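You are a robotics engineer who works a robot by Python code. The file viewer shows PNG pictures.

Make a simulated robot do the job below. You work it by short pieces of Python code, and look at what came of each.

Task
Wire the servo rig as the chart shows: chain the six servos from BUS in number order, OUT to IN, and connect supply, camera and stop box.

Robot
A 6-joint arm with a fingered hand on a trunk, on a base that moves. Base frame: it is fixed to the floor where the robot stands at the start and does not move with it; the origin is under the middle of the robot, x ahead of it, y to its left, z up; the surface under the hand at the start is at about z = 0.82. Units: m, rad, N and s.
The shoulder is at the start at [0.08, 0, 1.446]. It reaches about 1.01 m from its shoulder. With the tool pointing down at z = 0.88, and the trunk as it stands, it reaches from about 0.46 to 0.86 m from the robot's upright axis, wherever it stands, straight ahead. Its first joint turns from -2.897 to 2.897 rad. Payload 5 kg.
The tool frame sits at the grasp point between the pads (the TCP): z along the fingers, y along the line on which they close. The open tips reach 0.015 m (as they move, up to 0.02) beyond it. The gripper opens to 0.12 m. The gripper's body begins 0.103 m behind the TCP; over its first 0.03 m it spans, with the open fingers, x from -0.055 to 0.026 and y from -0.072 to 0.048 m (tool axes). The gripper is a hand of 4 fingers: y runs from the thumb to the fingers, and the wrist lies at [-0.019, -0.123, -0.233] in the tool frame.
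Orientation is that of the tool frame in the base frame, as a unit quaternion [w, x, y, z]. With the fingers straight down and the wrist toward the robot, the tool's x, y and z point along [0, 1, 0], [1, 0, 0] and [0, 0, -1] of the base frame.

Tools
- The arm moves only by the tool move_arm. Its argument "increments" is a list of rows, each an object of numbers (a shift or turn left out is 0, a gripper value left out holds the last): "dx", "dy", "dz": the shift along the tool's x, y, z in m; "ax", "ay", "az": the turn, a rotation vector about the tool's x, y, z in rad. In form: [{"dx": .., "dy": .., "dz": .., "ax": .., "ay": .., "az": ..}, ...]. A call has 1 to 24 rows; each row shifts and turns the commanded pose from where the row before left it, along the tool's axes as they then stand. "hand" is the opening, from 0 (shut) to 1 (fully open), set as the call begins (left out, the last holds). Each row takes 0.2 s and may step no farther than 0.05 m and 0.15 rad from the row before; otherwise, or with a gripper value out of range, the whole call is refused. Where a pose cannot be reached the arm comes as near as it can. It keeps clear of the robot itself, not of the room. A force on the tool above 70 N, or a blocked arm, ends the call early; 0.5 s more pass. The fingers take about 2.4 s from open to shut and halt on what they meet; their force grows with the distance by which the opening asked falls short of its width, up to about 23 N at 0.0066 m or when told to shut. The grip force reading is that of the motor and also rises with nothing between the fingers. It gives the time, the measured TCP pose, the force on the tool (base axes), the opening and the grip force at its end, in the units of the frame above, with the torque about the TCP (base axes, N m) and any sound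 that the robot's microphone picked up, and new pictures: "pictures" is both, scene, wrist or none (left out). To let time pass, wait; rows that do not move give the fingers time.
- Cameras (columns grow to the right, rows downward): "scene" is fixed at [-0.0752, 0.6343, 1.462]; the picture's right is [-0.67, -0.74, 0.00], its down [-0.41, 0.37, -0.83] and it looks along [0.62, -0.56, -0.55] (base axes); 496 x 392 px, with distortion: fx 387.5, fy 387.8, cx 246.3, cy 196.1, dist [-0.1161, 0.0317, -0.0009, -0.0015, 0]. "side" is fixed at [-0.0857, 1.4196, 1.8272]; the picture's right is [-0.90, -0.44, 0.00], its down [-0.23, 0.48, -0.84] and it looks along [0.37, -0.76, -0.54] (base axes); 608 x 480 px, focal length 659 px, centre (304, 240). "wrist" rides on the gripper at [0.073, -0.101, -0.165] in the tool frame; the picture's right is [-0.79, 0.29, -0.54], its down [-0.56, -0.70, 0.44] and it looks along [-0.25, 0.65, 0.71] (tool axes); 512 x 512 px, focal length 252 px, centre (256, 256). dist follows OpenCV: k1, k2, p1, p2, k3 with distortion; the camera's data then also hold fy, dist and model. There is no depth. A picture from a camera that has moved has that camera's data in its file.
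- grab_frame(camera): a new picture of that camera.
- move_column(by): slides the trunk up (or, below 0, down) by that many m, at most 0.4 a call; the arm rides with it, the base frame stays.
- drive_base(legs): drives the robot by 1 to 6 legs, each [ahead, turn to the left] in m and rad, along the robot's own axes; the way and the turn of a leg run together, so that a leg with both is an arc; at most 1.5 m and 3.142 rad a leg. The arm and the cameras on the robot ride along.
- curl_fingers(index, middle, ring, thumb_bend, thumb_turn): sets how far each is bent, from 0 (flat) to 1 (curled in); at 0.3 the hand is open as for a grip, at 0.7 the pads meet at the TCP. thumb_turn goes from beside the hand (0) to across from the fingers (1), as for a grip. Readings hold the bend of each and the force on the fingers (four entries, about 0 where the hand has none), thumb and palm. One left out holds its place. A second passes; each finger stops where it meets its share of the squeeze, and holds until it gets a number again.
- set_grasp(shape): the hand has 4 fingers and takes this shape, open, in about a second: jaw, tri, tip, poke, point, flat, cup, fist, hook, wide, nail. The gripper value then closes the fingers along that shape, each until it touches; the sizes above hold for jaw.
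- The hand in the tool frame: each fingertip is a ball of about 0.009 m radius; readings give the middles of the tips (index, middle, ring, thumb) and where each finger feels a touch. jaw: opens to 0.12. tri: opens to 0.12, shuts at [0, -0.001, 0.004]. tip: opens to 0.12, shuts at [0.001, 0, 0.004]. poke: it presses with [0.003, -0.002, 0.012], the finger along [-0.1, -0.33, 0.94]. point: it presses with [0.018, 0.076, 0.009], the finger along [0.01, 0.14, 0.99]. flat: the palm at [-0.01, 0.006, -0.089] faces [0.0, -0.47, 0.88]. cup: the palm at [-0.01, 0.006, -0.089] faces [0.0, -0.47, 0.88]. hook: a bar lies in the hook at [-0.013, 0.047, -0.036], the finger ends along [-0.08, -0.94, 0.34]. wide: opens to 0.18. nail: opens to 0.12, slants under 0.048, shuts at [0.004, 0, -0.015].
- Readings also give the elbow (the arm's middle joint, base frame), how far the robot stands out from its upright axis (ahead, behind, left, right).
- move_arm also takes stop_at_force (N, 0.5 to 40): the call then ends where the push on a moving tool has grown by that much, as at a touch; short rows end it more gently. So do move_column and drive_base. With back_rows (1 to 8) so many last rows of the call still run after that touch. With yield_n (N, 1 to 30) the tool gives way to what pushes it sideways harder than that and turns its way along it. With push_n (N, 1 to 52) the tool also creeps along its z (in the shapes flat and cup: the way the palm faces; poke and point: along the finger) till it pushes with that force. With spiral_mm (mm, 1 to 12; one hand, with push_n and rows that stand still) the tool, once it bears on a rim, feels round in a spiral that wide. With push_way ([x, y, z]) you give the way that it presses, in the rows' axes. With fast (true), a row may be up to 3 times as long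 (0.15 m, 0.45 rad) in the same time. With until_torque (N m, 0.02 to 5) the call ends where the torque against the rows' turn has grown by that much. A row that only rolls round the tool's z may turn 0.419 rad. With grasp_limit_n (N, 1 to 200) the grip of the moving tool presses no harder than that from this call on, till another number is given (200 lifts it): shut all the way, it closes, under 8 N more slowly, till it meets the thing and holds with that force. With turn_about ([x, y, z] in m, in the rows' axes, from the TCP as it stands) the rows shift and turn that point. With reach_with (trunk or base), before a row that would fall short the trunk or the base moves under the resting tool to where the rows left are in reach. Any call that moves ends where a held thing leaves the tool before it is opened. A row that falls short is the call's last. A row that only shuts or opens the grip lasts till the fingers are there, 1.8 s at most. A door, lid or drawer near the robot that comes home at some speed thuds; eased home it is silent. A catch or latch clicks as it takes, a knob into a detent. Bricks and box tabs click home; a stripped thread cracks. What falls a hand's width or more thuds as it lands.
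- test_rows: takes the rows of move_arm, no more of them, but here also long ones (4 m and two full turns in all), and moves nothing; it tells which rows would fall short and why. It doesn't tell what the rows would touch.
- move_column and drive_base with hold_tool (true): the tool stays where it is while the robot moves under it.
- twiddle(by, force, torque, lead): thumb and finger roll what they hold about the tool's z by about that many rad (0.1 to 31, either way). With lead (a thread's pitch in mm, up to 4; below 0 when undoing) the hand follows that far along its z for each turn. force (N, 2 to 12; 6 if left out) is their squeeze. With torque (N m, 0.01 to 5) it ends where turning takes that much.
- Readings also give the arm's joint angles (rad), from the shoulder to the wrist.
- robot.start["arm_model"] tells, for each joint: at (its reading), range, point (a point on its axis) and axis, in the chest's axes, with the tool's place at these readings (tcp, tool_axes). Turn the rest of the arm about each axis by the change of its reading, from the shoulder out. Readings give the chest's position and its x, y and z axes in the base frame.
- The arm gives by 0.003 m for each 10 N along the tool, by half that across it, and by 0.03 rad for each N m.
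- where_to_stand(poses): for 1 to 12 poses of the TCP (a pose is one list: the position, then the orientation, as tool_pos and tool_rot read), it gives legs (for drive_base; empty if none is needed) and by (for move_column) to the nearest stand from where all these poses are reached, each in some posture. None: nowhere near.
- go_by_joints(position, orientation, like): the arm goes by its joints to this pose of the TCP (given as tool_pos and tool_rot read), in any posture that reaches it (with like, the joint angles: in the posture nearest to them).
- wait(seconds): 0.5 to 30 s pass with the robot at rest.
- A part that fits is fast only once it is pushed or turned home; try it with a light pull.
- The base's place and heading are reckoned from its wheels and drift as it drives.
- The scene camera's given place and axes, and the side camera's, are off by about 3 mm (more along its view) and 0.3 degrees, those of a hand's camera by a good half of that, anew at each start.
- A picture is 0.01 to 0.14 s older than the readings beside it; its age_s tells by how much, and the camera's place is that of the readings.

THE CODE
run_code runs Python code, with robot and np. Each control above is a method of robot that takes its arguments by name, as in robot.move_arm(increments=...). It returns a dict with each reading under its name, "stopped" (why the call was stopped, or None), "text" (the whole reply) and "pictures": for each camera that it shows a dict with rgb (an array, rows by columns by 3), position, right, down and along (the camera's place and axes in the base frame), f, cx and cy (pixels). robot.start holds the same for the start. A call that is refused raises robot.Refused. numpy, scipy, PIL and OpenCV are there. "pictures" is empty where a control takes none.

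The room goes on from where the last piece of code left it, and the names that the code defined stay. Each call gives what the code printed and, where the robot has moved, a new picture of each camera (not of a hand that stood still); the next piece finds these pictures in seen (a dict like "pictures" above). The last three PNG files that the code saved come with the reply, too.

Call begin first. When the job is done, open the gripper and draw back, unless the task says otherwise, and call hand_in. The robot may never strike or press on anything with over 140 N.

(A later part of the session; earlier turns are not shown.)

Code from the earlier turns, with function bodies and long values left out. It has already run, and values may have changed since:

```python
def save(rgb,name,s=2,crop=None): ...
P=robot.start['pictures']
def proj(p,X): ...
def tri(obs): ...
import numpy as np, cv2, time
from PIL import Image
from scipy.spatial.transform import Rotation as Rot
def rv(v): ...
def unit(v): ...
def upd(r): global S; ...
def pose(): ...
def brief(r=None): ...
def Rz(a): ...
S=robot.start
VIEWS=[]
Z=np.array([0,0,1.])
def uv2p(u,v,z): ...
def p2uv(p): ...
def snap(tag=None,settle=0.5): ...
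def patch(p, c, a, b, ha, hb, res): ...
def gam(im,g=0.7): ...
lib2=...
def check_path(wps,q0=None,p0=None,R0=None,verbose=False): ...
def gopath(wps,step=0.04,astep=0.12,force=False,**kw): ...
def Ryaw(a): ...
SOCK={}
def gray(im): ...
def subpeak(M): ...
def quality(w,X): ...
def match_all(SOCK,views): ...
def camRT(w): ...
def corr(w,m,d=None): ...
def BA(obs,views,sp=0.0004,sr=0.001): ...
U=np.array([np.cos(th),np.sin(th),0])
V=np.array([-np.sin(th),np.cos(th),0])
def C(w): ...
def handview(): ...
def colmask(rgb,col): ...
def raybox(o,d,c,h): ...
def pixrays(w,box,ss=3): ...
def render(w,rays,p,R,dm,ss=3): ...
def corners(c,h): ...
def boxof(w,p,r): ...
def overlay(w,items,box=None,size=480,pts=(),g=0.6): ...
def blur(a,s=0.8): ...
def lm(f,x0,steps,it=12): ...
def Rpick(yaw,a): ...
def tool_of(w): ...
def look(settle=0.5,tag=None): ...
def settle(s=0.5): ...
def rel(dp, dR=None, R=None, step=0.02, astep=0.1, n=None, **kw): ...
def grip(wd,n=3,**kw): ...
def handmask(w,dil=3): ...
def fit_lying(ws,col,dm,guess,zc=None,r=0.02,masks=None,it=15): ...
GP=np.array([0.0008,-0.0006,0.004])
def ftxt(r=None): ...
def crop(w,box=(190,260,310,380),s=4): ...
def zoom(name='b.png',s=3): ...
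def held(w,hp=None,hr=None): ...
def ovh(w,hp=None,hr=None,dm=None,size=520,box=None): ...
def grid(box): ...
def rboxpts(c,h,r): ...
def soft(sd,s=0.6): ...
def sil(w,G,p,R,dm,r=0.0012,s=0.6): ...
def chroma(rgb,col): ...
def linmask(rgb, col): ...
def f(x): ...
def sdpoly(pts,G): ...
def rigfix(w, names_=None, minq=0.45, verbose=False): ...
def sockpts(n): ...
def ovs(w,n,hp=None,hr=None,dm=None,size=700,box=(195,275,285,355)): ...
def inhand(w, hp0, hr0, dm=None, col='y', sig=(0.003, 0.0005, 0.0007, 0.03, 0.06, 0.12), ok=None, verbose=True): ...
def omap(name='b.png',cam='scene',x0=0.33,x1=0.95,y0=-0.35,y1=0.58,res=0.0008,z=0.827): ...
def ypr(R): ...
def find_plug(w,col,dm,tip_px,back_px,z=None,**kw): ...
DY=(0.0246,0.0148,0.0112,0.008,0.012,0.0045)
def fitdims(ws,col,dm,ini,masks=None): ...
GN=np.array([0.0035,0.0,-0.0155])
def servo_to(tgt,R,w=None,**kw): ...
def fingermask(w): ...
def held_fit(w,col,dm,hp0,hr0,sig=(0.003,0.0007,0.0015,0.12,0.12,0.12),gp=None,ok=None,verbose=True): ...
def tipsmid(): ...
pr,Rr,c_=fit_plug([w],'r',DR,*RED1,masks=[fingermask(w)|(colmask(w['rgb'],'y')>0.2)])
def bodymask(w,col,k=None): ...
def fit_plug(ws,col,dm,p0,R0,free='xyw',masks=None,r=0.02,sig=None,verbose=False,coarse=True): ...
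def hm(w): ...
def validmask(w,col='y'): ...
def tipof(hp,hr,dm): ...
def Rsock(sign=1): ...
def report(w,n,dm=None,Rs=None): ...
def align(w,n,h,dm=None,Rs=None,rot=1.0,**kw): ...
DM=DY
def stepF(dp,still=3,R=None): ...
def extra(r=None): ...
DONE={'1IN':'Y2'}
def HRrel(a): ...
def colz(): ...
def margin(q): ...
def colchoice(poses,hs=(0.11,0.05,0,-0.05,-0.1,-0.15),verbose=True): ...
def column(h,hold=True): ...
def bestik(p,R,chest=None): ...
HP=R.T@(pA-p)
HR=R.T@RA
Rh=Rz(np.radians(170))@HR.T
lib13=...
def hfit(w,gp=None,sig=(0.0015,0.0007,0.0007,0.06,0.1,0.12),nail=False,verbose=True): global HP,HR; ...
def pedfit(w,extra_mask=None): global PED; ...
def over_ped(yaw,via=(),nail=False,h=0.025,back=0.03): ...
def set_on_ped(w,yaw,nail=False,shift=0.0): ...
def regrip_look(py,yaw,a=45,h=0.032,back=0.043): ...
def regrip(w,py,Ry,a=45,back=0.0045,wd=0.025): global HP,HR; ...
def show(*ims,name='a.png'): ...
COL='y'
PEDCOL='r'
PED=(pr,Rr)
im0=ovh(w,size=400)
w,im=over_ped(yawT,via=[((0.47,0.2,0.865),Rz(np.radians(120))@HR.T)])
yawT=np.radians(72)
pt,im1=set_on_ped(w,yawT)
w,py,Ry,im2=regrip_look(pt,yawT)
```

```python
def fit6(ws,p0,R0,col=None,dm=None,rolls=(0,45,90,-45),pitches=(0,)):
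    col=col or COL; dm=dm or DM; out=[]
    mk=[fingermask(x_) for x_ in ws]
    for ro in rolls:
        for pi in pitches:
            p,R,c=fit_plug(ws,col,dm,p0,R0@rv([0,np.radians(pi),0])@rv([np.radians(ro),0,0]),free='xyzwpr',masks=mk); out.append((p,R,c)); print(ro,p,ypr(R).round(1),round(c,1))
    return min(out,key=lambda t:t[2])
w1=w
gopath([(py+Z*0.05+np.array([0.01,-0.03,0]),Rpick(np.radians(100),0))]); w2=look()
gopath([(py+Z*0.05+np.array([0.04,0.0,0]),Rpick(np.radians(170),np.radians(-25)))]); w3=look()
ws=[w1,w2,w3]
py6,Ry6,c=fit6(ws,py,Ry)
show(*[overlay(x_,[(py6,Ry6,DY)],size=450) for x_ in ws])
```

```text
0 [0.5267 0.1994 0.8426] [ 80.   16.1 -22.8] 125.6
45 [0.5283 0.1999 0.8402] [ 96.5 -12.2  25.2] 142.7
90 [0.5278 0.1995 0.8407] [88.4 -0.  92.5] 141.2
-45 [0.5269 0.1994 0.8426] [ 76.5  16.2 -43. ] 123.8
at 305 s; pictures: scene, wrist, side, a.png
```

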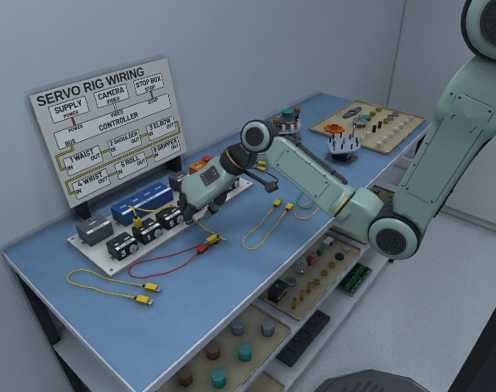

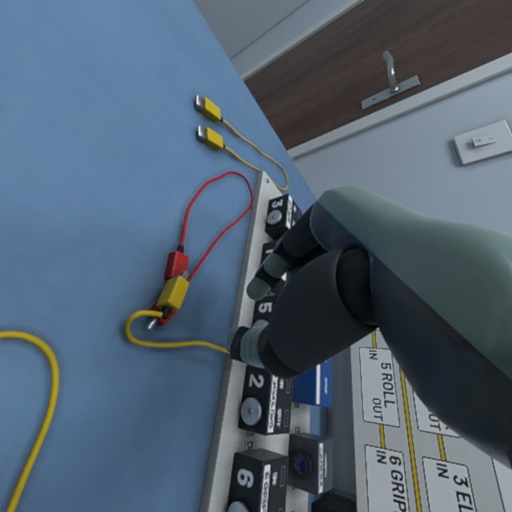

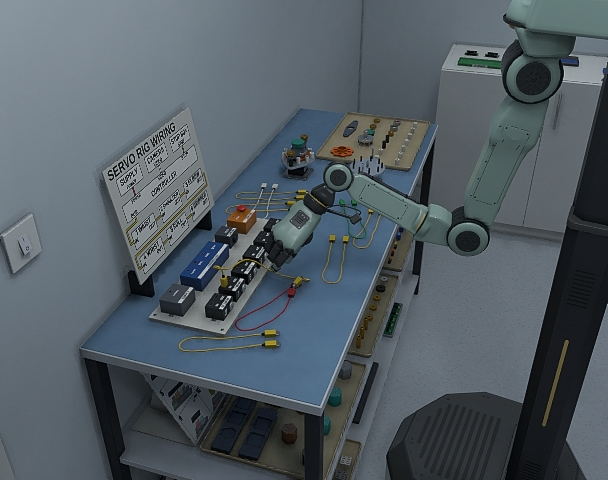

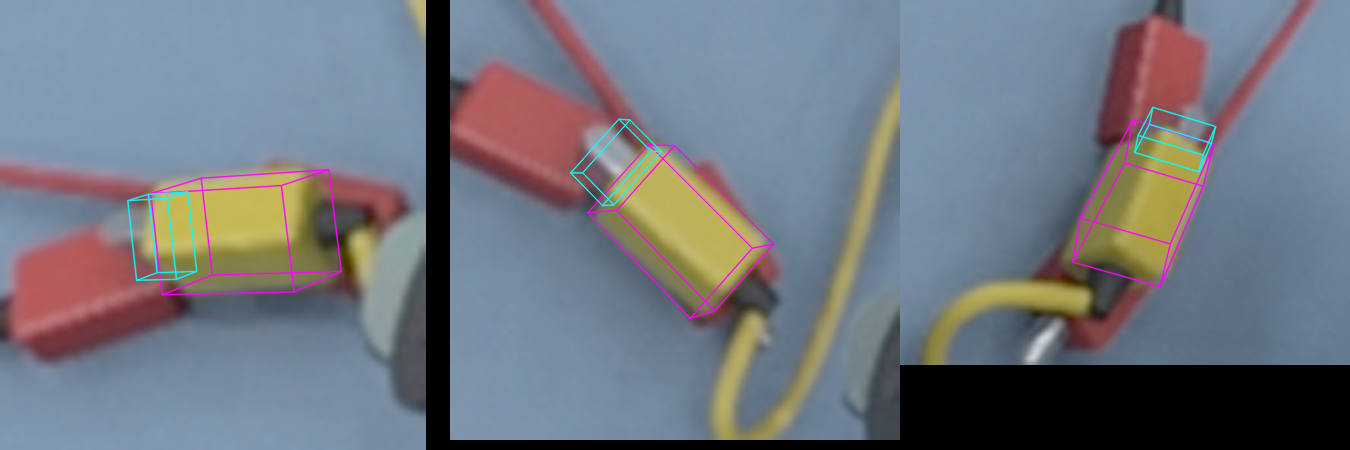

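```python
c_bl,e=tri([(C(VIEWS[2]),47,59),(C(VIEWS[4]),187,167),(P['scene'],70.3,207.5)]); print(p2uv(c_bl),e)
c_tr,e=tri([(P['wrist'],387.5,82.5),(P['scene'],167.3,57.5),(P['side'],188.7,107)]); print(p2uv(c_tr),e)
c_br,e=tri([(P['wrist'],235,252),(P['scene'],186.5,151.5),(P['side'],214,204)]); print(p2uv(c_br),e)
py,Ry,c=fit_plug(ws,'y',DY,np.array([0.5278,0.1995,0.8405]),Rz(np.radians(88.4))@rv([np.pi/2,0,0]),free='xyzwp',masks=[fingermask(x_) for x_ in ws],coarse=False); print(py,ypr(Ry),c)
show(*[overlay(x_,[(py,Ry,DY)],size=400) for x_ in ws])
# treat it as a plug whose 'width' is the thickness
DYT=(DY[0],DY[2],DY[1],DY[3],DY[5],DY[4])
def RsockT(): 
    x=-Z; z=V; return np.array([x,np.cross(z,x),z]).T
Ri=RsockT()@HRrel(np.radians(50)).T; print(Ri)
print(colchoice([(py,Rpick(np.radians(88),np.radians(50))),(SOCK['BUS']+Z*0.018,Ri),(SOCK['BUS']+Z*0.05,Ri)],hs=(0,-0.05,-0.1,-0.15,-0.2)))
```

```text
[0.891  0.3136 0.8821] [array([ 0.77, -0.14]), array([-0.94,  0.38]), array([ 0.02, -0.25])]
[ 0.9397 -0.1046  1.1761] [array([-4.45,  0.59]), array([0.67, 0.64]), array([-0.15, -2.01])]
[ 0.8906 -0.1061  0.8785] [array([-0.85, -0.35]), array([0.81, 0.49]), array([-0.69, -0.81])]
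[0.5277 0.1995 0.8408] [88.1784 -0.     90.    ] 141.81215858744557
[[-0.1003  0.9914  0.0842]
 [ 0.7594  0.1309 -0.6373]
 [-0.6428  0.     -0.766 ]]
0 [ 0.14 -0.87 -0.52]
-0.05 [ 0.12 -0.34  0.08]
-0.1 [0.07 0.21 0.35]
-0.15 [-0.16  0.41  0.49]
-0.2 [-0.37  0.53  0.53]
-0.1
at 305 s; pictures: a.png
```

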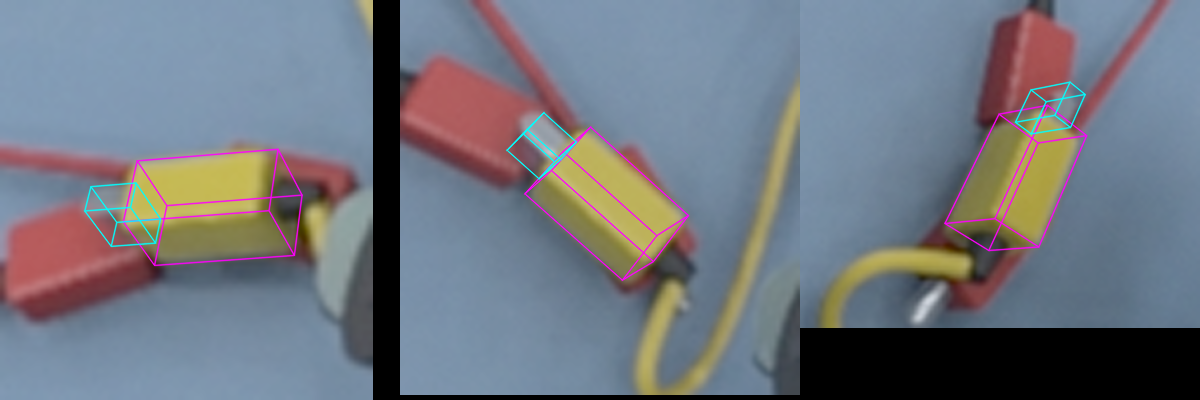

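```python
lib14=r'''
_FC={(0,1):[4,5,7,6],(0,-1):[0,1,3,2],(1,1):[2,3,7,6],(1,-1):[0,1,5,4],(2,1):[1,3,7,5],(2,-1):[0,2,6,4]}
def shade_res(w,G,p,R,dm,Lum,wt):
    h=np.array(dm[:3])/2; o=R.T@(w['position']-p); c=proj(w,corners(np.zeros(3),h-0.0003)@R.T+p); ms=[]
    for (ax,sg),ii in _FC.items():
        if sg*o[ax]>h[ax]+0.002: ms.append(np.exp(-np.clip(sdpoly(c[ii],G),-6,12)*1.2))
    if not ms: return np.zeros(wt.size)
    ms=np.array(ms); ms/=ms.sum(0)+1e-12
    A=(ms*wt).reshape(len(ms),-1).T; b=(Lum*wt).ravel()
    mu=b.sum()/(wt.sum()+1e-6)
    co=np.linalg.solve(A.T@A+0.5*np.eye(len(ms)),A.T@b+0.5*mu)
    return A@co-b
def lumof(w,col,bx,ok):
    f=w['rgb'][bx[1]:bx[3],bx[0]:bx[2]].astype(np.float32)
    L={'y':(f[...,0]+f[...,1])/2,'r':f[...,0],'g':f[...,1],'w':f.mean(-1)}[col]
    wt=cv2.erode((colmask(w['rgb'],col)>0.85).astype(np.uint8),np.ones((2,2),np.uint8))[bx[1]:bx[3],bx[0]:bx[2]]*ok
    mu=(L*wt).sum()/(wt.sum()+1e-6)
    return L/(mu+1e-6),wt.astype(np.float32)
def fit_plug(ws,col,dm,p0,R0,free='xyw',masks=None,r=0.02,sig=None,verbose=False,coarse=True,shade=1.5):
    dat=[]
    for k,w in enumerate(ws):
        bx=boxof(w,p0,r); M=linmask(w['rgb'],col)
        ok=np.ones(M.shape,np.float32) if masks is None or masks[k] is None else 1-(masks[k]>0).astype(np.float32)
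        ok=ok[bx[1]:bx[3],bx[0]:bx[2]]
        dat.append([w,grid(bx),M[bx[1]:bx[3],bx[0]:bx[2]],ok,*lumof(w,col,bx,ok)])
    idx=['xyzwpr'.index(c) for c in free]; st=np.array([2e-4]*3+[0.015]*3)[idx]
    nv=len(ws) if len(ws)>1 else 0
    st=np.r_[st,[2e-4]*(3*nv)]
    lat=np.cross(Z,R0[:,0]); lat=unit(lat) if np.linalg.norm(lat)>0.2 else R0[:,1]
    def mk(x):
        y=np.zeros(6); y[idx]=x[:len(idx)]
        return p0+y[:3],Rz(y[3])@rv(lat*y[4])@R0@rv([y[5],0,0])
    x=np.zeros(len(st))
    for s in ((4.0,1.5,0) if coarse else (1.5,0)):
        if s<2:
            p,R=mk(x)
            for d_ in dat:
                m0=(sil(d_[0],d_[1],p,R,dm,r=0.001)[0]>0.3).astype(np.uint8)
                near=cv2.dilate(m0,np.ones((9,9) if s else (5,5),np.uint8)); d_[3]=d_[3]*near
                if not s: d_[5]=d_[5]*m0
        def f(x):
            p,R=mk(x); o=[]; dv=x[len(idx):].reshape(-1,3)
            for k,(w,G,M,ok,Lum,wt) in enumerate(dat):
                pk=p+dv[k] if nv else p
                e=((sil(w,G,pk,R,dm,r=0.001)[0]-M)*ok).astype(np.float32); o.append((blur(e,s) if s else e).ravel())
                if shade and not s: o.append(shade*shade_res(w,G,pk,R,dm,Lum,wt))
            return np.concatenate(o+[x[:len(idx)]/st[:len(idx)]*0.004,dv.ravel()/0.0006*0.7])
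        x,rr=lm(f,x,st,10)
    return mk(x)+(float(rr@rr),)
'''
exec(lib14)
t0=time.time()
py,Ry,c=fit_plug(ws,'y',DYT,np.array([0.5278,0.1995,0.8405]),Rz(np.radians(88.4)),free='xyzwpr',masks=[fingermask(x_) for x_ in ws],coarse=False); print(py,ypr(Ry),c,time.time()-t0)
show(*[overlay(x_,[(py,Ry,DYT)],size=400) for x_ in ws])
```

```text
[0.5265 0.1992 0.8426] [86.7361  3.5867 -4.586 ] 149.3605899201515 7.103321552276611
at 305 s; pictures: a.png
```

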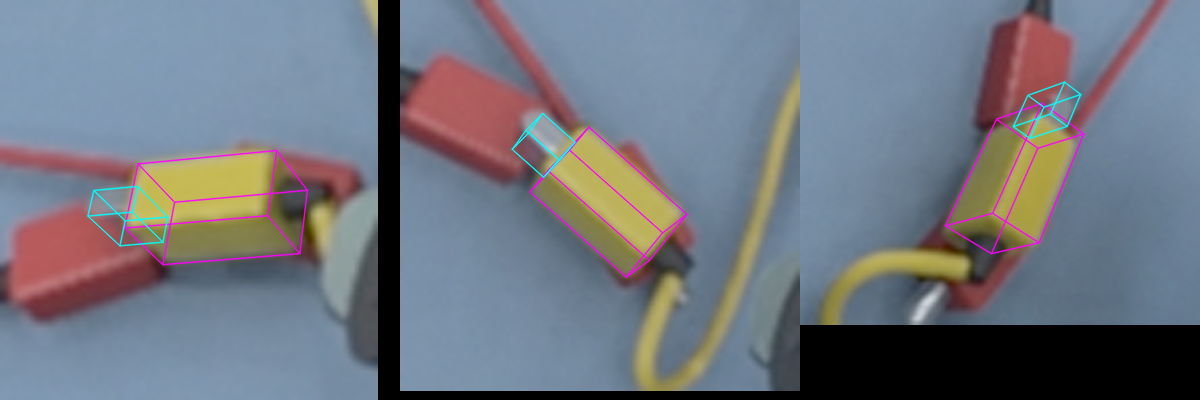

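```python
lib15=r'''
_ring=np.array([[0,np.cos(t),np.sin(t)] for t in np.arange(8)*np.pi/4])
def sil(w,G,p,R,dm,r=0.0012,s=0.6):
    L,W,T,bl,bw,bt=dm
    mb=soft(sdpoly(proj(w,rboxpts([0,0,0],np.array([L,W,T])/2,r)@R.T+p),G),s)
    ox=(R.T@(w['position']-p))[0]
    if ox>L/2:
        a=corners(np.array([L/2+(bl-0.002)/2,0,0]),np.array([bl-0.002,bw,bt])/2); b=corners(np.array([L/2+bl,0,0]),np.array([0,bw-0.0015,bt-0.002])/2)
        mb=mb*(1-soft(sdpoly(proj(w,np.vstack([a,b])@R.T+p),G),s))
    elif ox<-L/2:
        a=np.vstack([_ring*0.0035+[-L/2,0,0],_ring*0.0022+[-L/2-0.008,0,0]])
        mb=mb*(1-soft(sdpoly(proj(w,a@R.T+p),G),s))
    return mb,None
def validmask(w,col='y'):
    ok=np.zeros((512,512),np.uint8); sh=int(round((0.0148-DM[1])*500))
    cv2.fillPoly(ok,[np.array([[200,280],[272,280],[269,305],[267,314-sh],[254,315-sh],[247,313-sh],[240,315-sh],[233,318-sh],[229,323-sh],[226,335],[226,345],[200,345]])],1)
    return ok.astype(np.float32)
def held_fit(w,col,dm,hp0,hr0,sig=(0.003,0.0007,0.0015,0.12,0.12,0.12),gp=None,ok=None,verbose=True,shade=1.0):
    gp=hp0 if gp is None else gp
    p,R=tool_of(w); bx=boxof(w,p+R@hp0,0.016); G=grid(bx); M=linmask(w['rgb'],col)[bx[1]:bx[3],bx[0]:bx[2]]
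    if ok is None:
        ok=1-fingermask(w).astype(np.float32); ok[:,279:]=0
    ok=ok[bx[1]:bx[3],bx[0]:bx[2]]; sig=np.array(sig); Lum,wt=lumof(w,col,bx,ok)
    def mk(x):
        dR=hr0@rv(x[3:])@hr0.T
        return gp+dR@(hp0-gp)+hr0@x[:3], dR@hr0
    def f(x,s):
        hp,hr=mk(x); e=((sil(w,G,p+R@hp,R@hr,dm,r=0.001)[0]-M)*ok).astype(np.float32)
        return np.r_[(blur(e,s) if s else e).ravel()/0.3,x/sig,(shade*shade_res(w,G,p+R@hp,R@hr,dm,Lum,wt)/0.3 if not s else [])]
    x=np.zeros(6)
    for s in (2,0):
        hp,hr=mk(x); m0=(sil(w,G,p+R@hp,R@hr,dm,r=0.001)[0]>0.3).astype(np.uint8); ok=ok*cv2.dilate(m0,np.ones((11,11) if s else (5,5),np.uint8))
        if not s: wt=wt*m0
        x,r=lm(lambda x:f(x,s),x,[1e-4]*3+[0.01]*3,12)
    if verbose: print('held mm',(x[:3]*1000).round(2),'deg',np.degrees(x[3:]).round(1),'cost %.0f'%(r@r))
    return mk(x)
'''
exec(lib15); DM=DYT
Ry=Rz(np.radians(87))@rv([0,np.radians(1.5),0])@rv([np.radians(-2),0,0]); py=np.array([0.5268,0.1993,0.8418])
Rp=Ry@HRrel(np.radians(46)).T
gopath([(py+Z*0.06+np.array([0.01,-0.03,0]),Rpick(np.radians(110),np.radians(10))),(py+Z*0.035-Ry[:,0]*0.04,Rp)]); w=look()
py,Ry,c=fit_plug([w],'y',DM,py,Ry,masks=[fingermask(w)],coarse=False); print(py,ypr(Ry),c)
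w,im=regrip(w,py,Ry,a=46,back=0.004,wd=0.021); show(im)
```

```text
[0.5266 0.2005 0.8418] [88.2418  1.5    -2.    ] 32.95240433572566
plug centre from pinch (mm, plug axes) [ 4.6  0.4 -1. ] cost 37
t 320.8 pos [0.5268, 0.1949, 0.8707] F [0.3, -0.23, -0.25] M [-0.02, 0.03, -0.03] w 0.0055 gf 23.4 ff [21.7, 0.1, 0.0, 0.0, 21.6, 0.0] tips [0.0019, 0.0125, 0.0048] [-0.0002, -0.0118, 0.0034] touch [[0.0028, 0.0067, 0.0048], None, None, [0.0, -0.0051, 0.0042]] stop None []
held mm [ 0.34 -0.7   0.47] deg [-2.1  6.5  6.9] cost 380
at 321 s; pictures: scene, wrist, side, a.png
```

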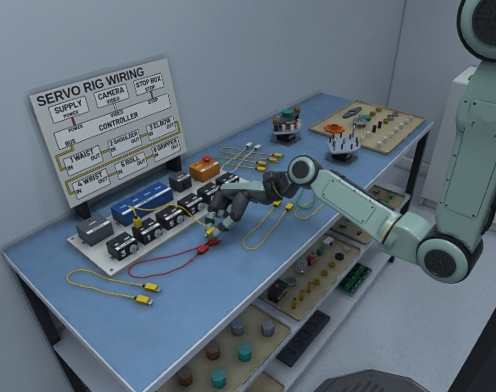

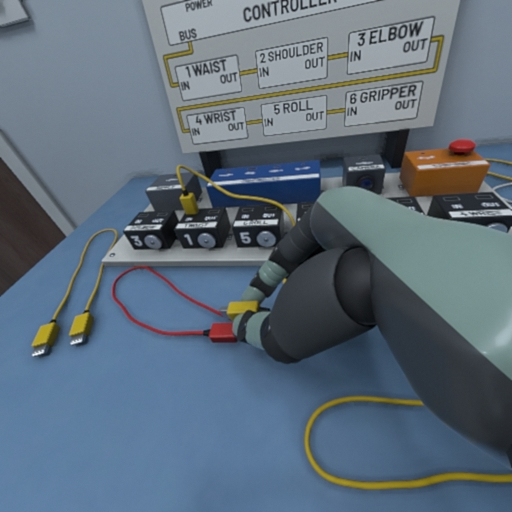

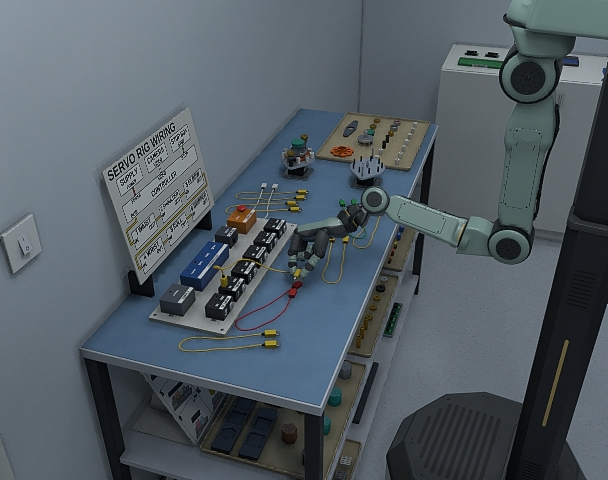

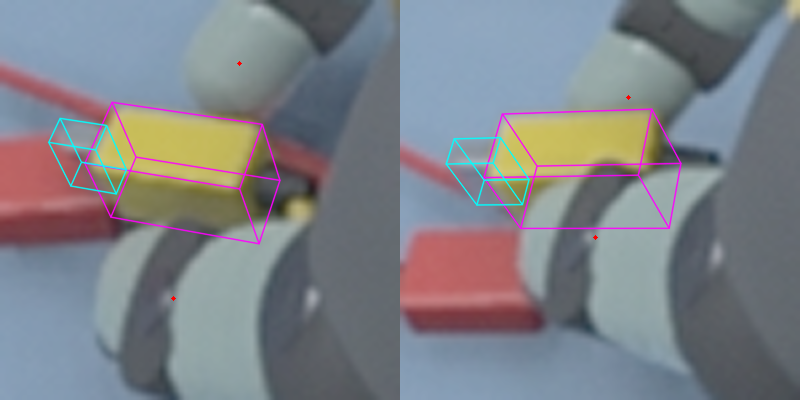

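```python
RS=RsockT()
Ri=RS@HR.T; print(np.degrees(np.arccos(-Ri[2,2])))
gopath([((0.56,0.21,0.93),Rpick(np.radians(95),np.radians(10)))],step=0.015,astep=0.08); column(-0.15)
ph=SOCK['BUS']+Z*0.05-Ri@tipof(HP,HR,DM)
gopath([((0.66,0.24,0.97),Rpick(np.radians(97),np.radians(-20))),(ph,Ri)],step=0.015,astep=0.06,stop_at_force=4)
w=look(); ftxt(); align(w,'BUS',0.012,Rs=RS,step=0.01,stop_at_force=3); w=look(); w,_=rigfix(w,verbose=True)
hfit(w,sig=(0.001,0.0005,0.0005,0.04,0.1,0.1)); report(w,'BUS',Rs=RS)
show(ovs(w,'BUS',dm=DM,size=540)[:480],crop(w,(195,275,285,355),6)); zoom()
```

```text
37.7378422665709
t 336.0 pos [0.7866, 0.2759, 0.9495] F [-0.2, -0.34, -0.06] M [-0.01, 0.01, -0.02] w 0.0051 gf 23.2 ff [23.2, 0.0, 0.0, 0.0, 23.1, 0.0] tips [0.0018, 0.012, 0.0055] [0.0003, -0.0129, 0.0025] touch [[0.002, 0.0063, 0.0054], None, None, [0.0009, -0.0056, 0.0036]] stop None []
rigfix [('supP', 0.93), ('cP', 0.96), ('BUS', 0.95)] [ 1.16  0.9  -0.53] 0.09
held mm [-0.21  0.23 -0.02] deg [-0.1  0.5 -2.5] cost 427
tip-socket uvz mm [ 1.72  0.77 12.69] tilt about u,v,z deg [-0.6 -2.4 -0.1]
at 339 s; pictures: scene, wrist, side, a.png, b.png
```

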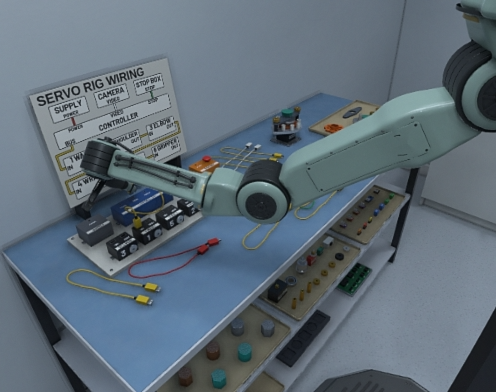

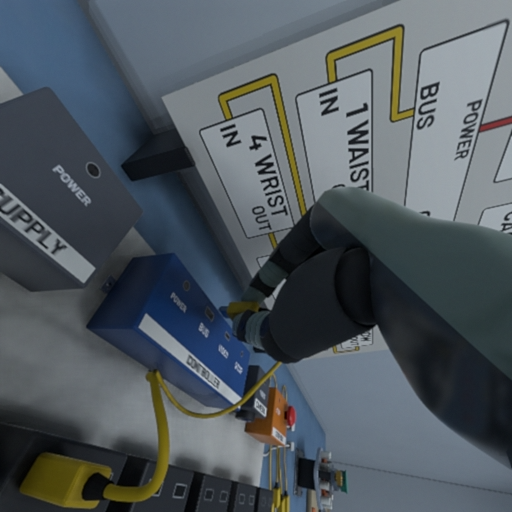

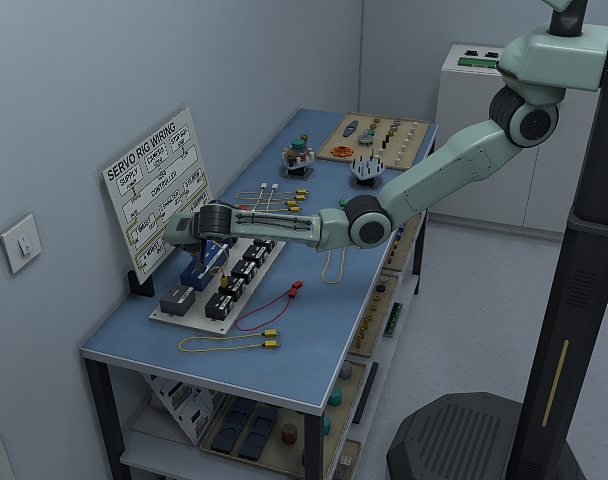

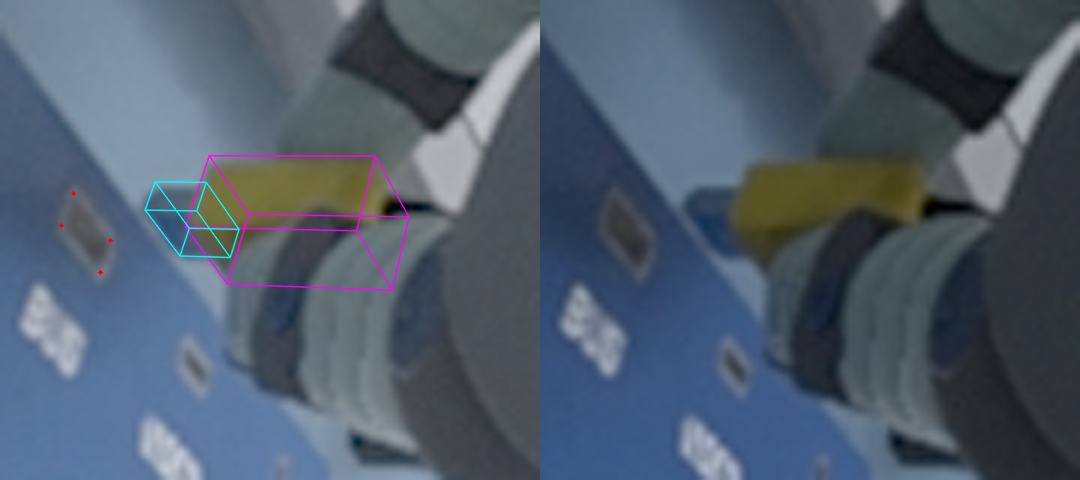

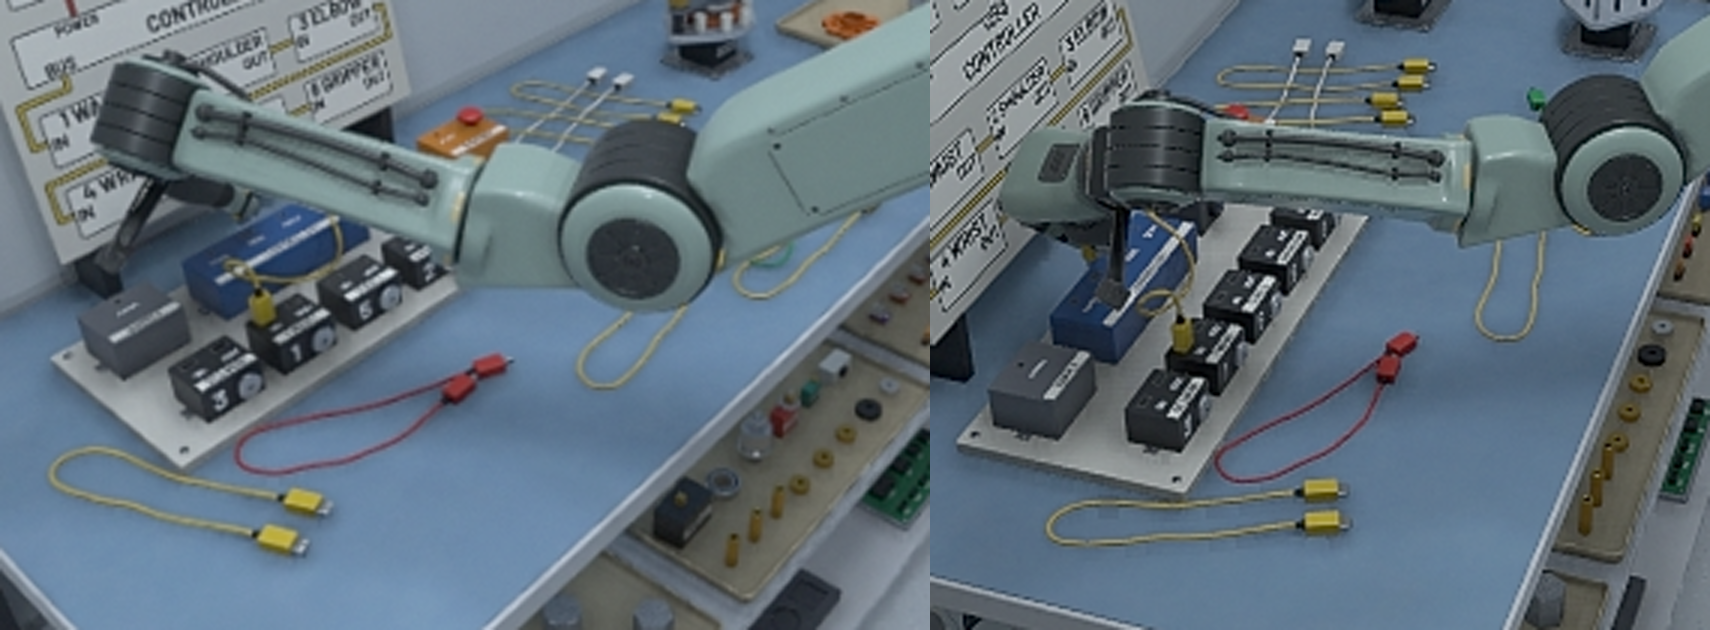

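```python
lib16=r'''
def see(n,Rs,fit=True,sig=(0.001,0.0005,0.0005,0.04,0.06,0.06),verbose=False):
    w=look(); w,k=rigfix(w,verbose=verbose)
    if not k: print('no rigfix')
    if fit: hfit(w,sig=sig,verbose=verbose)
    t,e=report(w,n,Rs=Rs); return w,t,e
def pic(w,n,s=5):
    return np.hstack([ovs(w,n,dm=DM,size=90*s)[:80*s],crop(w,(195,275,285,355),s)])
def approach(n,Rs,w=None,off=(0,0)):
    if w is None: w,t,e=see(n,Rs)
    align(w,n,0.004,Rs=Rs,step=0.004,stop_at_force=3)
    if S['stopped']: print('touched early'); ftxt()
    w,t,e=see(n,Rs); o=U*off[0]+V*off[1]
    rel(np.array([-t[0],-t[1],0.0025-t[2]])+o); w,t,e=see(n,Rs,fit=False)
    if np.linalg.norm((t-o)[:2])>0.0005: rel(np.array([-t[0],-t[1],0])+o); w,t,e=see(n,Rs,fit=False)
    return w,t
def press(Fmax,nmax=14,stop_snap=True,lat=5):
    log=[]; snap_=False
    for i in range(nmax):
        F=stepF([0,0,-0.001]); ex=extra(); log.append('%.1f/%.1f'%(F[2],S['tool_pos'][2]*1000%100))
        if ex: log.append(str(ex))
        if any('snap' in e or 'click' in e for e in ex): snap_=True
        if F[2]>Fmax or np.hypot(F[0],F[1])>lat or (snap_ and stop_snap) or S['stopped']: break
    print('press',' '.join(log),'F',F.round(1)); return F,snap_
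def unload(Fmin=-2.5,nmax=16):
    log=[]
    for i in range(nmax):
        F=stepF([0,0,0.001]); log.append('%.1f/%.1f'%(F[2],S['tool_pos'][2]*1000%100)); ex=extra()
        if ex: log.append(str(ex))
        if F[2]<Fmin: break
    print('pull',' '.join(log),'F',F.round(1)); return F
'''
exec(lib16)
w,t=approach('BUS',RS,w); im1=pic(w,'BUS',4)
F,sn=press(5); w,t,e=see('BUS',RS); show(im1,pic(w,'BUS',4))
```

```text
tip-socket uvz mm [0.09 0.6  3.83] tilt about u,v,z deg [-0.4  0.1 -0.7]
tip-socket uvz mm [-0.16  0.02  2.52] tilt about u,v,z deg [-0.5  0.3 -0.7]
press 2.1/0.7 3.5/0.3 5.2/1.2 F [-0.6  1.6  5.2]
tip-socket uvz mm [-0.27  0.01  2.02] tilt about u,v,z deg [-0.8 -0.4 -1.7]
at 344 s; pictures: scene, wrist, side, a.png
```

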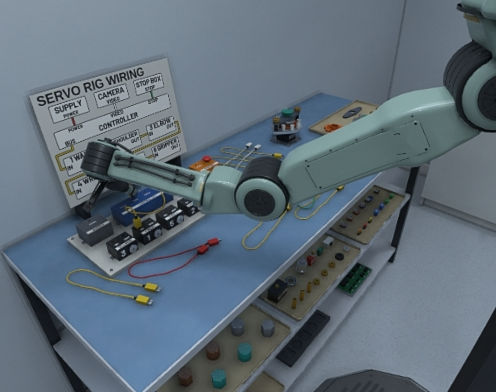

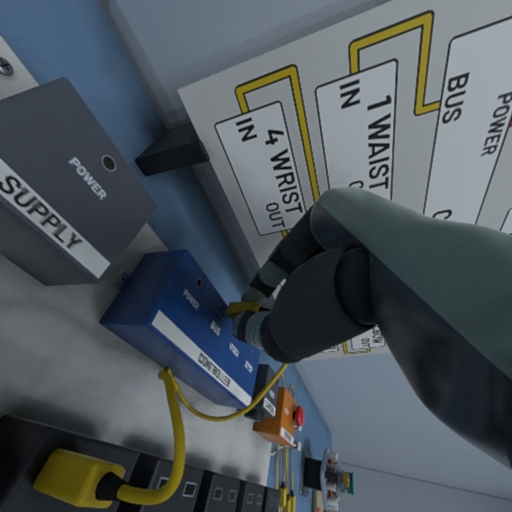

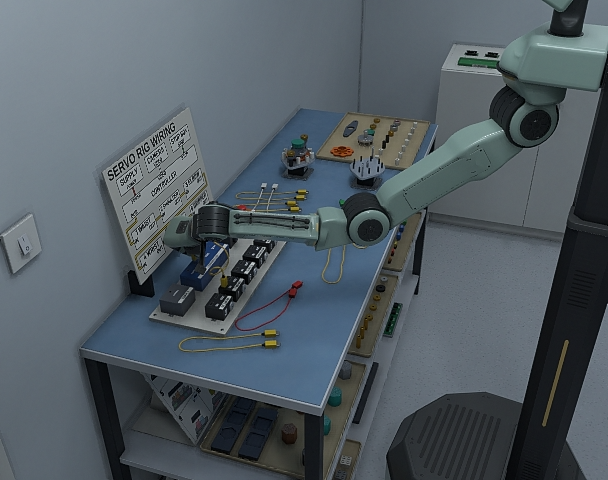

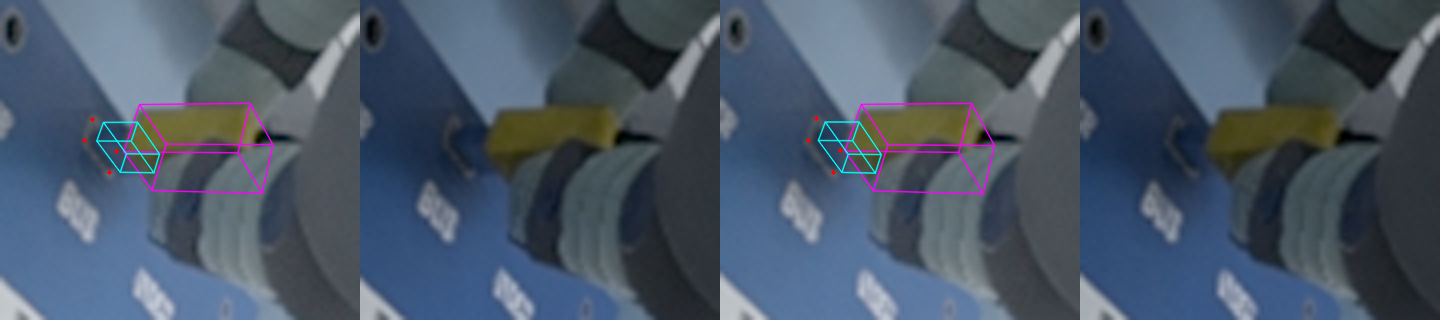

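```python
r=upd(robot.wait(seconds=2)); ftxt(); p,R=tool_of(w); print(p2uv(p+R@tipof(HP,HR,DM)-p), HR.T@(HP-GP), np.degrees(Rot.from_matrix(HRrel(np.radians(46)).T@HR).as_rotvec()))
show(ovs(w,'BUS',dm=DM,size=780,box=(205,290,270,335))[:540],crop(w,(205,290,270,335),12))
```

```text
t 346.3 pos [0.7854, 0.2746, 0.9006] F [-0.8, 1.36, 4.67] M [-0.01, 0.02, -0.02] w 0.0051 gf 23.1 ff [22.2, 0.0, 0.0, 0.0, 22.6, 0.0] tips [0.0026, 0.0123, 0.0052] [0.0012, -0.012, 0.0033] touch [[0.0034, 0.0065, 0.005], None, None, [0.0013, -0.0058, 0.0035]] stop None []
[-0.0002 -0.0024 -0.0281] [ 0.0041 -0.0001 -0.0004] [-0.7774  7.8558  3.9936]
at 346 s; pictures: scene, wrist, side, a.png
```

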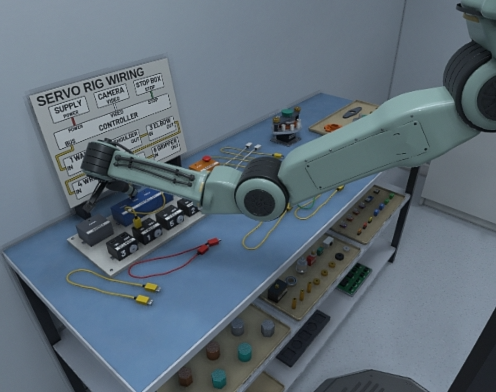

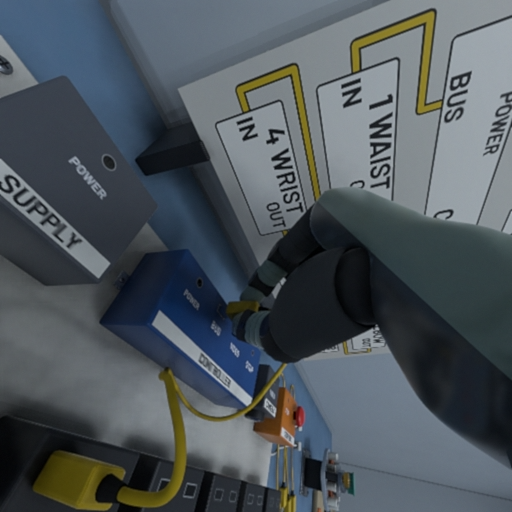

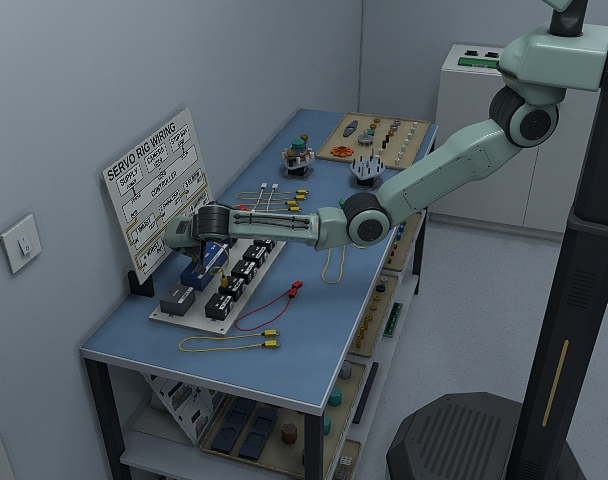

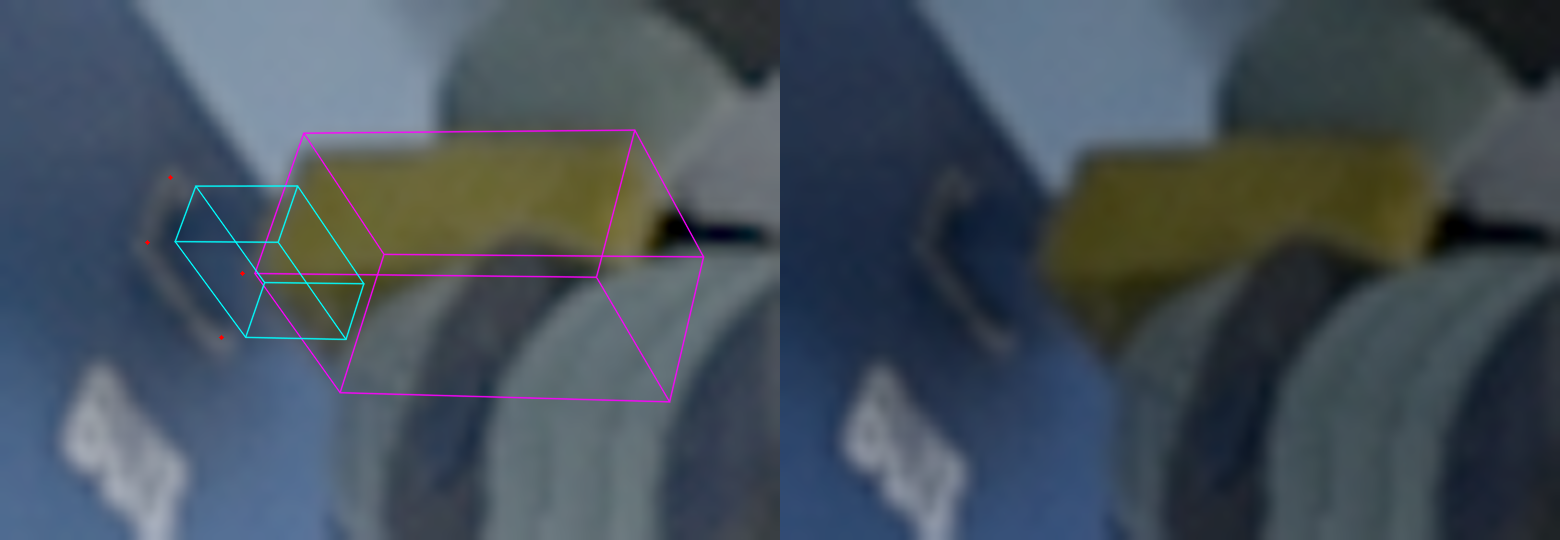

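```python
F=stepF([0,0,0.004]); print(F); F=stepF(-U*0.001+V*0.0018); w,t,e=see('BUS',RS); im1=pic(w,'BUS',4)
F,sn=press(5); w,t,e=see('BUS',RS); show(im1,pic(w,'BUS',4))
```

```text
[-0.2853  0.8951  0.14  ]
tip-socket uvz mm [-0.03  1.12  2.45] tilt about u,v,z deg [-1.9 -0.9  0.7]
press 0.4/2.1 1.5/0.9 2.0/0.5 3.0/99.9 4.0/99.7 5.0/98.2 F [ 0.6 -0.6  5. ]
tip-socket uvz mm [ 0.26  1.19 -0.49] tilt about u,v,z deg [-2.3 -2.3  1.5]
at 355 s; pictures: scene, wrist, side, a.png
```

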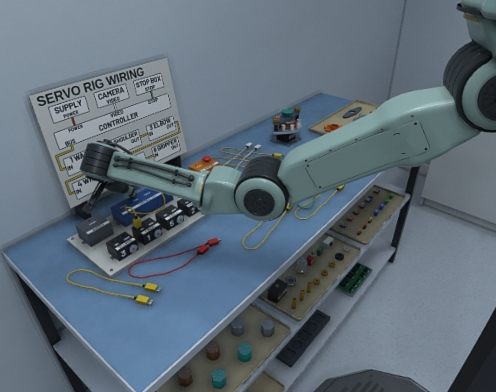

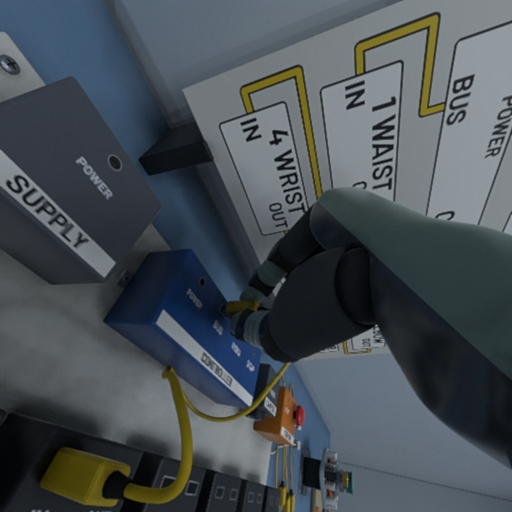

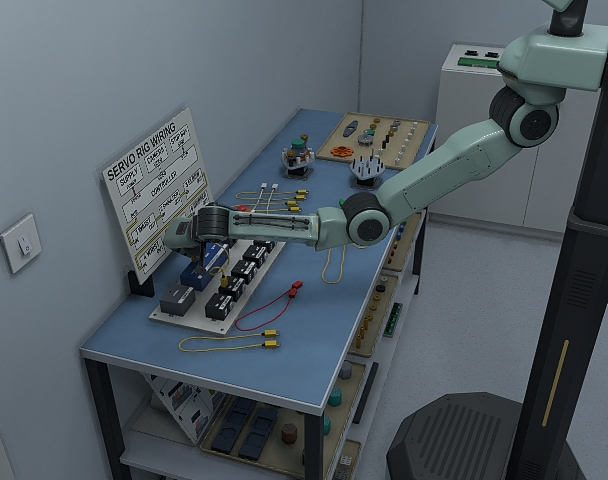

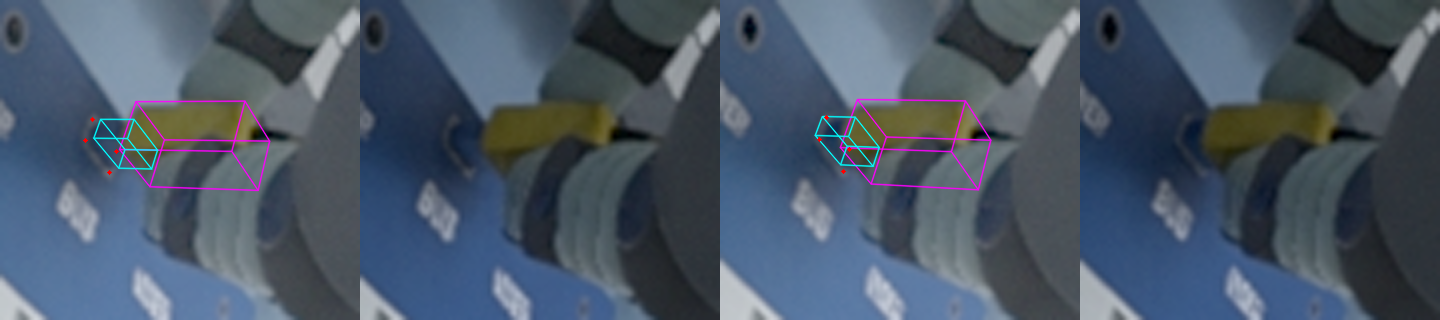

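```python
F,sn=press(15,nmax=14); 
if sn:
    F,_=press(12.5,nmax=3); w,t,e=see('BUS',RS); F=unload()
show(pic(w,'BUS',5))
```

```text
press 5.7/97.8 7.1/98.0 8.1/97.7 8.6/97.4 7.3/95.6 6.9/95.3 ['heard: snap'] F [0.2 0.4 6.9]
press 7.0/93.9 8.5/93.7 10.0/93.5 F [-0.4 -1.4 10. ]
tip-socket uvz mm [ 0.34  1.2  -6.6 ] tilt about u,v,z deg [-2.  -3.4 -0.9]
pull 9.3/93.6 7.4/93.7 6.0/93.8 4.2/93.9 3.4/94.1 1.7/94.3 -1.2/93.2 -1.6/93.3 -4.0/93.5 F [-1.5  0.2 -4. ]
at 371 s; pictures: scene, wrist, side, a.png
```

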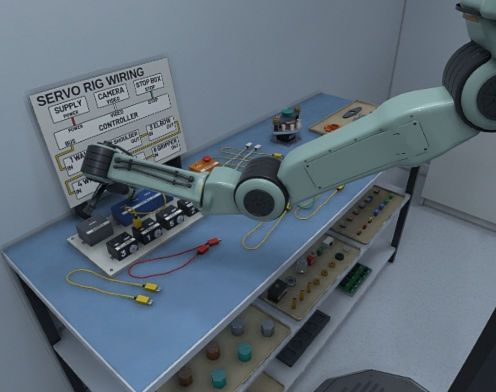

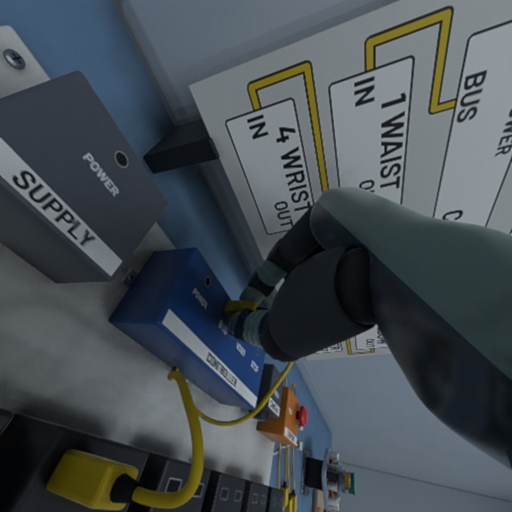

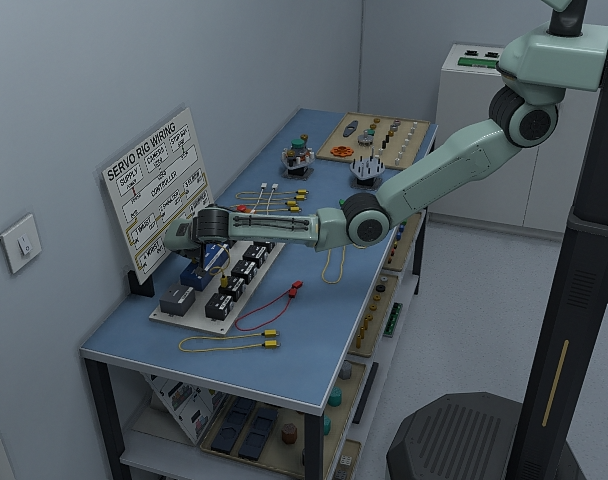

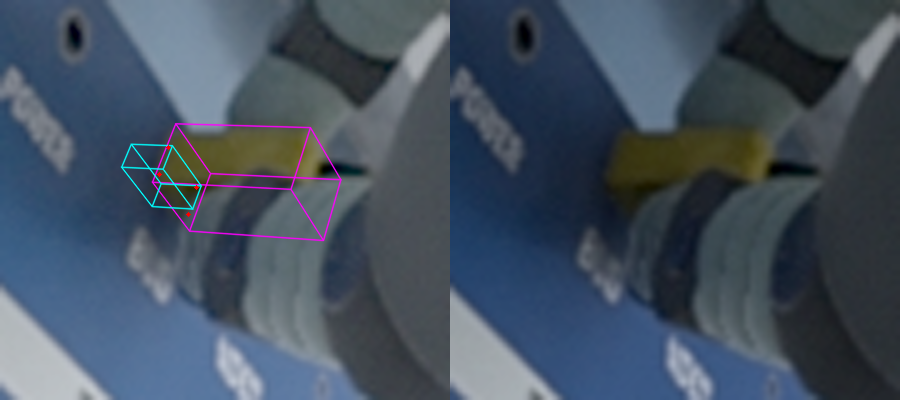

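```python
lib17=r'''
def release(wd=0.024,back=0.07):
    F=stepF([0,0,-0.002]); 
    grip(wd,4); p,R=pose()
    r=rel(-R[:,2]*back+Z*0.008,step=0.008,stop_at_force=3)
    if r['stopped']: print('RETREAT STOPPED'); ftxt()
'''
exec(lib17); release(); DONE['BUS']='Y2'
gopath([((0.62,0.27,1.04),Rpick(np.radians(97),np.radians(-10)))],stop_at_force=4); w=look()
gopath([((0.55,0.05,1.02),Ryaw(0))],stop_at_force=4); column(0); w2=look()
save(gam(w2['rgb']),'a.png',2); zoom()
```

```text
PATH REFUSED 0.03365800455596289 0.1452108175124941 0.9247578120066524 [-0.0338  0.339   0.      2.3934  0.0752 -2.0071 -0.0392]
   [-0.03  0.34  0.    2.39  0.08 -2.01 -0.04] 0.0337
Traceback (most recent call last):
  File "code65", line 11, in <module>
    gopath([((0.55,0.05,1.02),Ryaw(0))],stop_at_force=4); column(0); w2=look()
    ~~~~~~^^^^^^^^^^^^^^^^^^^^^^^^^^^^^^^^^^^^^^^^^^^^^^
RuntimeError: path
at 386 s; pictures: scene, wrist, side
```

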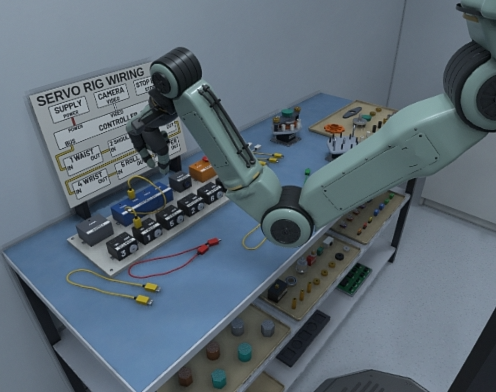

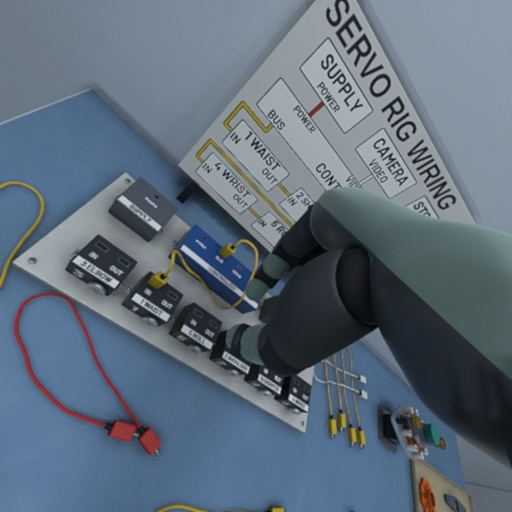

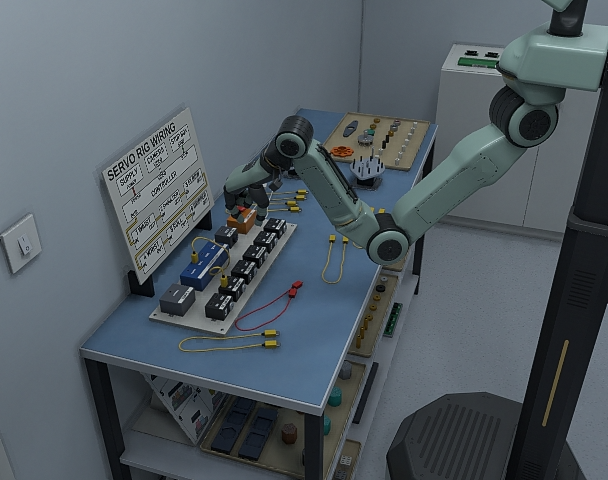

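```python
column(0,hold=True)
src=lib2.replace("if (worst>0.002 or jump>0.7) and not force:","if (worst>0.002 or jump>0.7 or lo<0.93) and not force:"); exec(src)
gopath([((0.55,-0.08,0.98),Ryaw(np.radians(-20)))]); w=look(); save(gam(w['rgb']),'a.png',2); s=omap('b.png')
```

```text
at 393 s; pictures: scene, wrist, side, a.png, b.png
```

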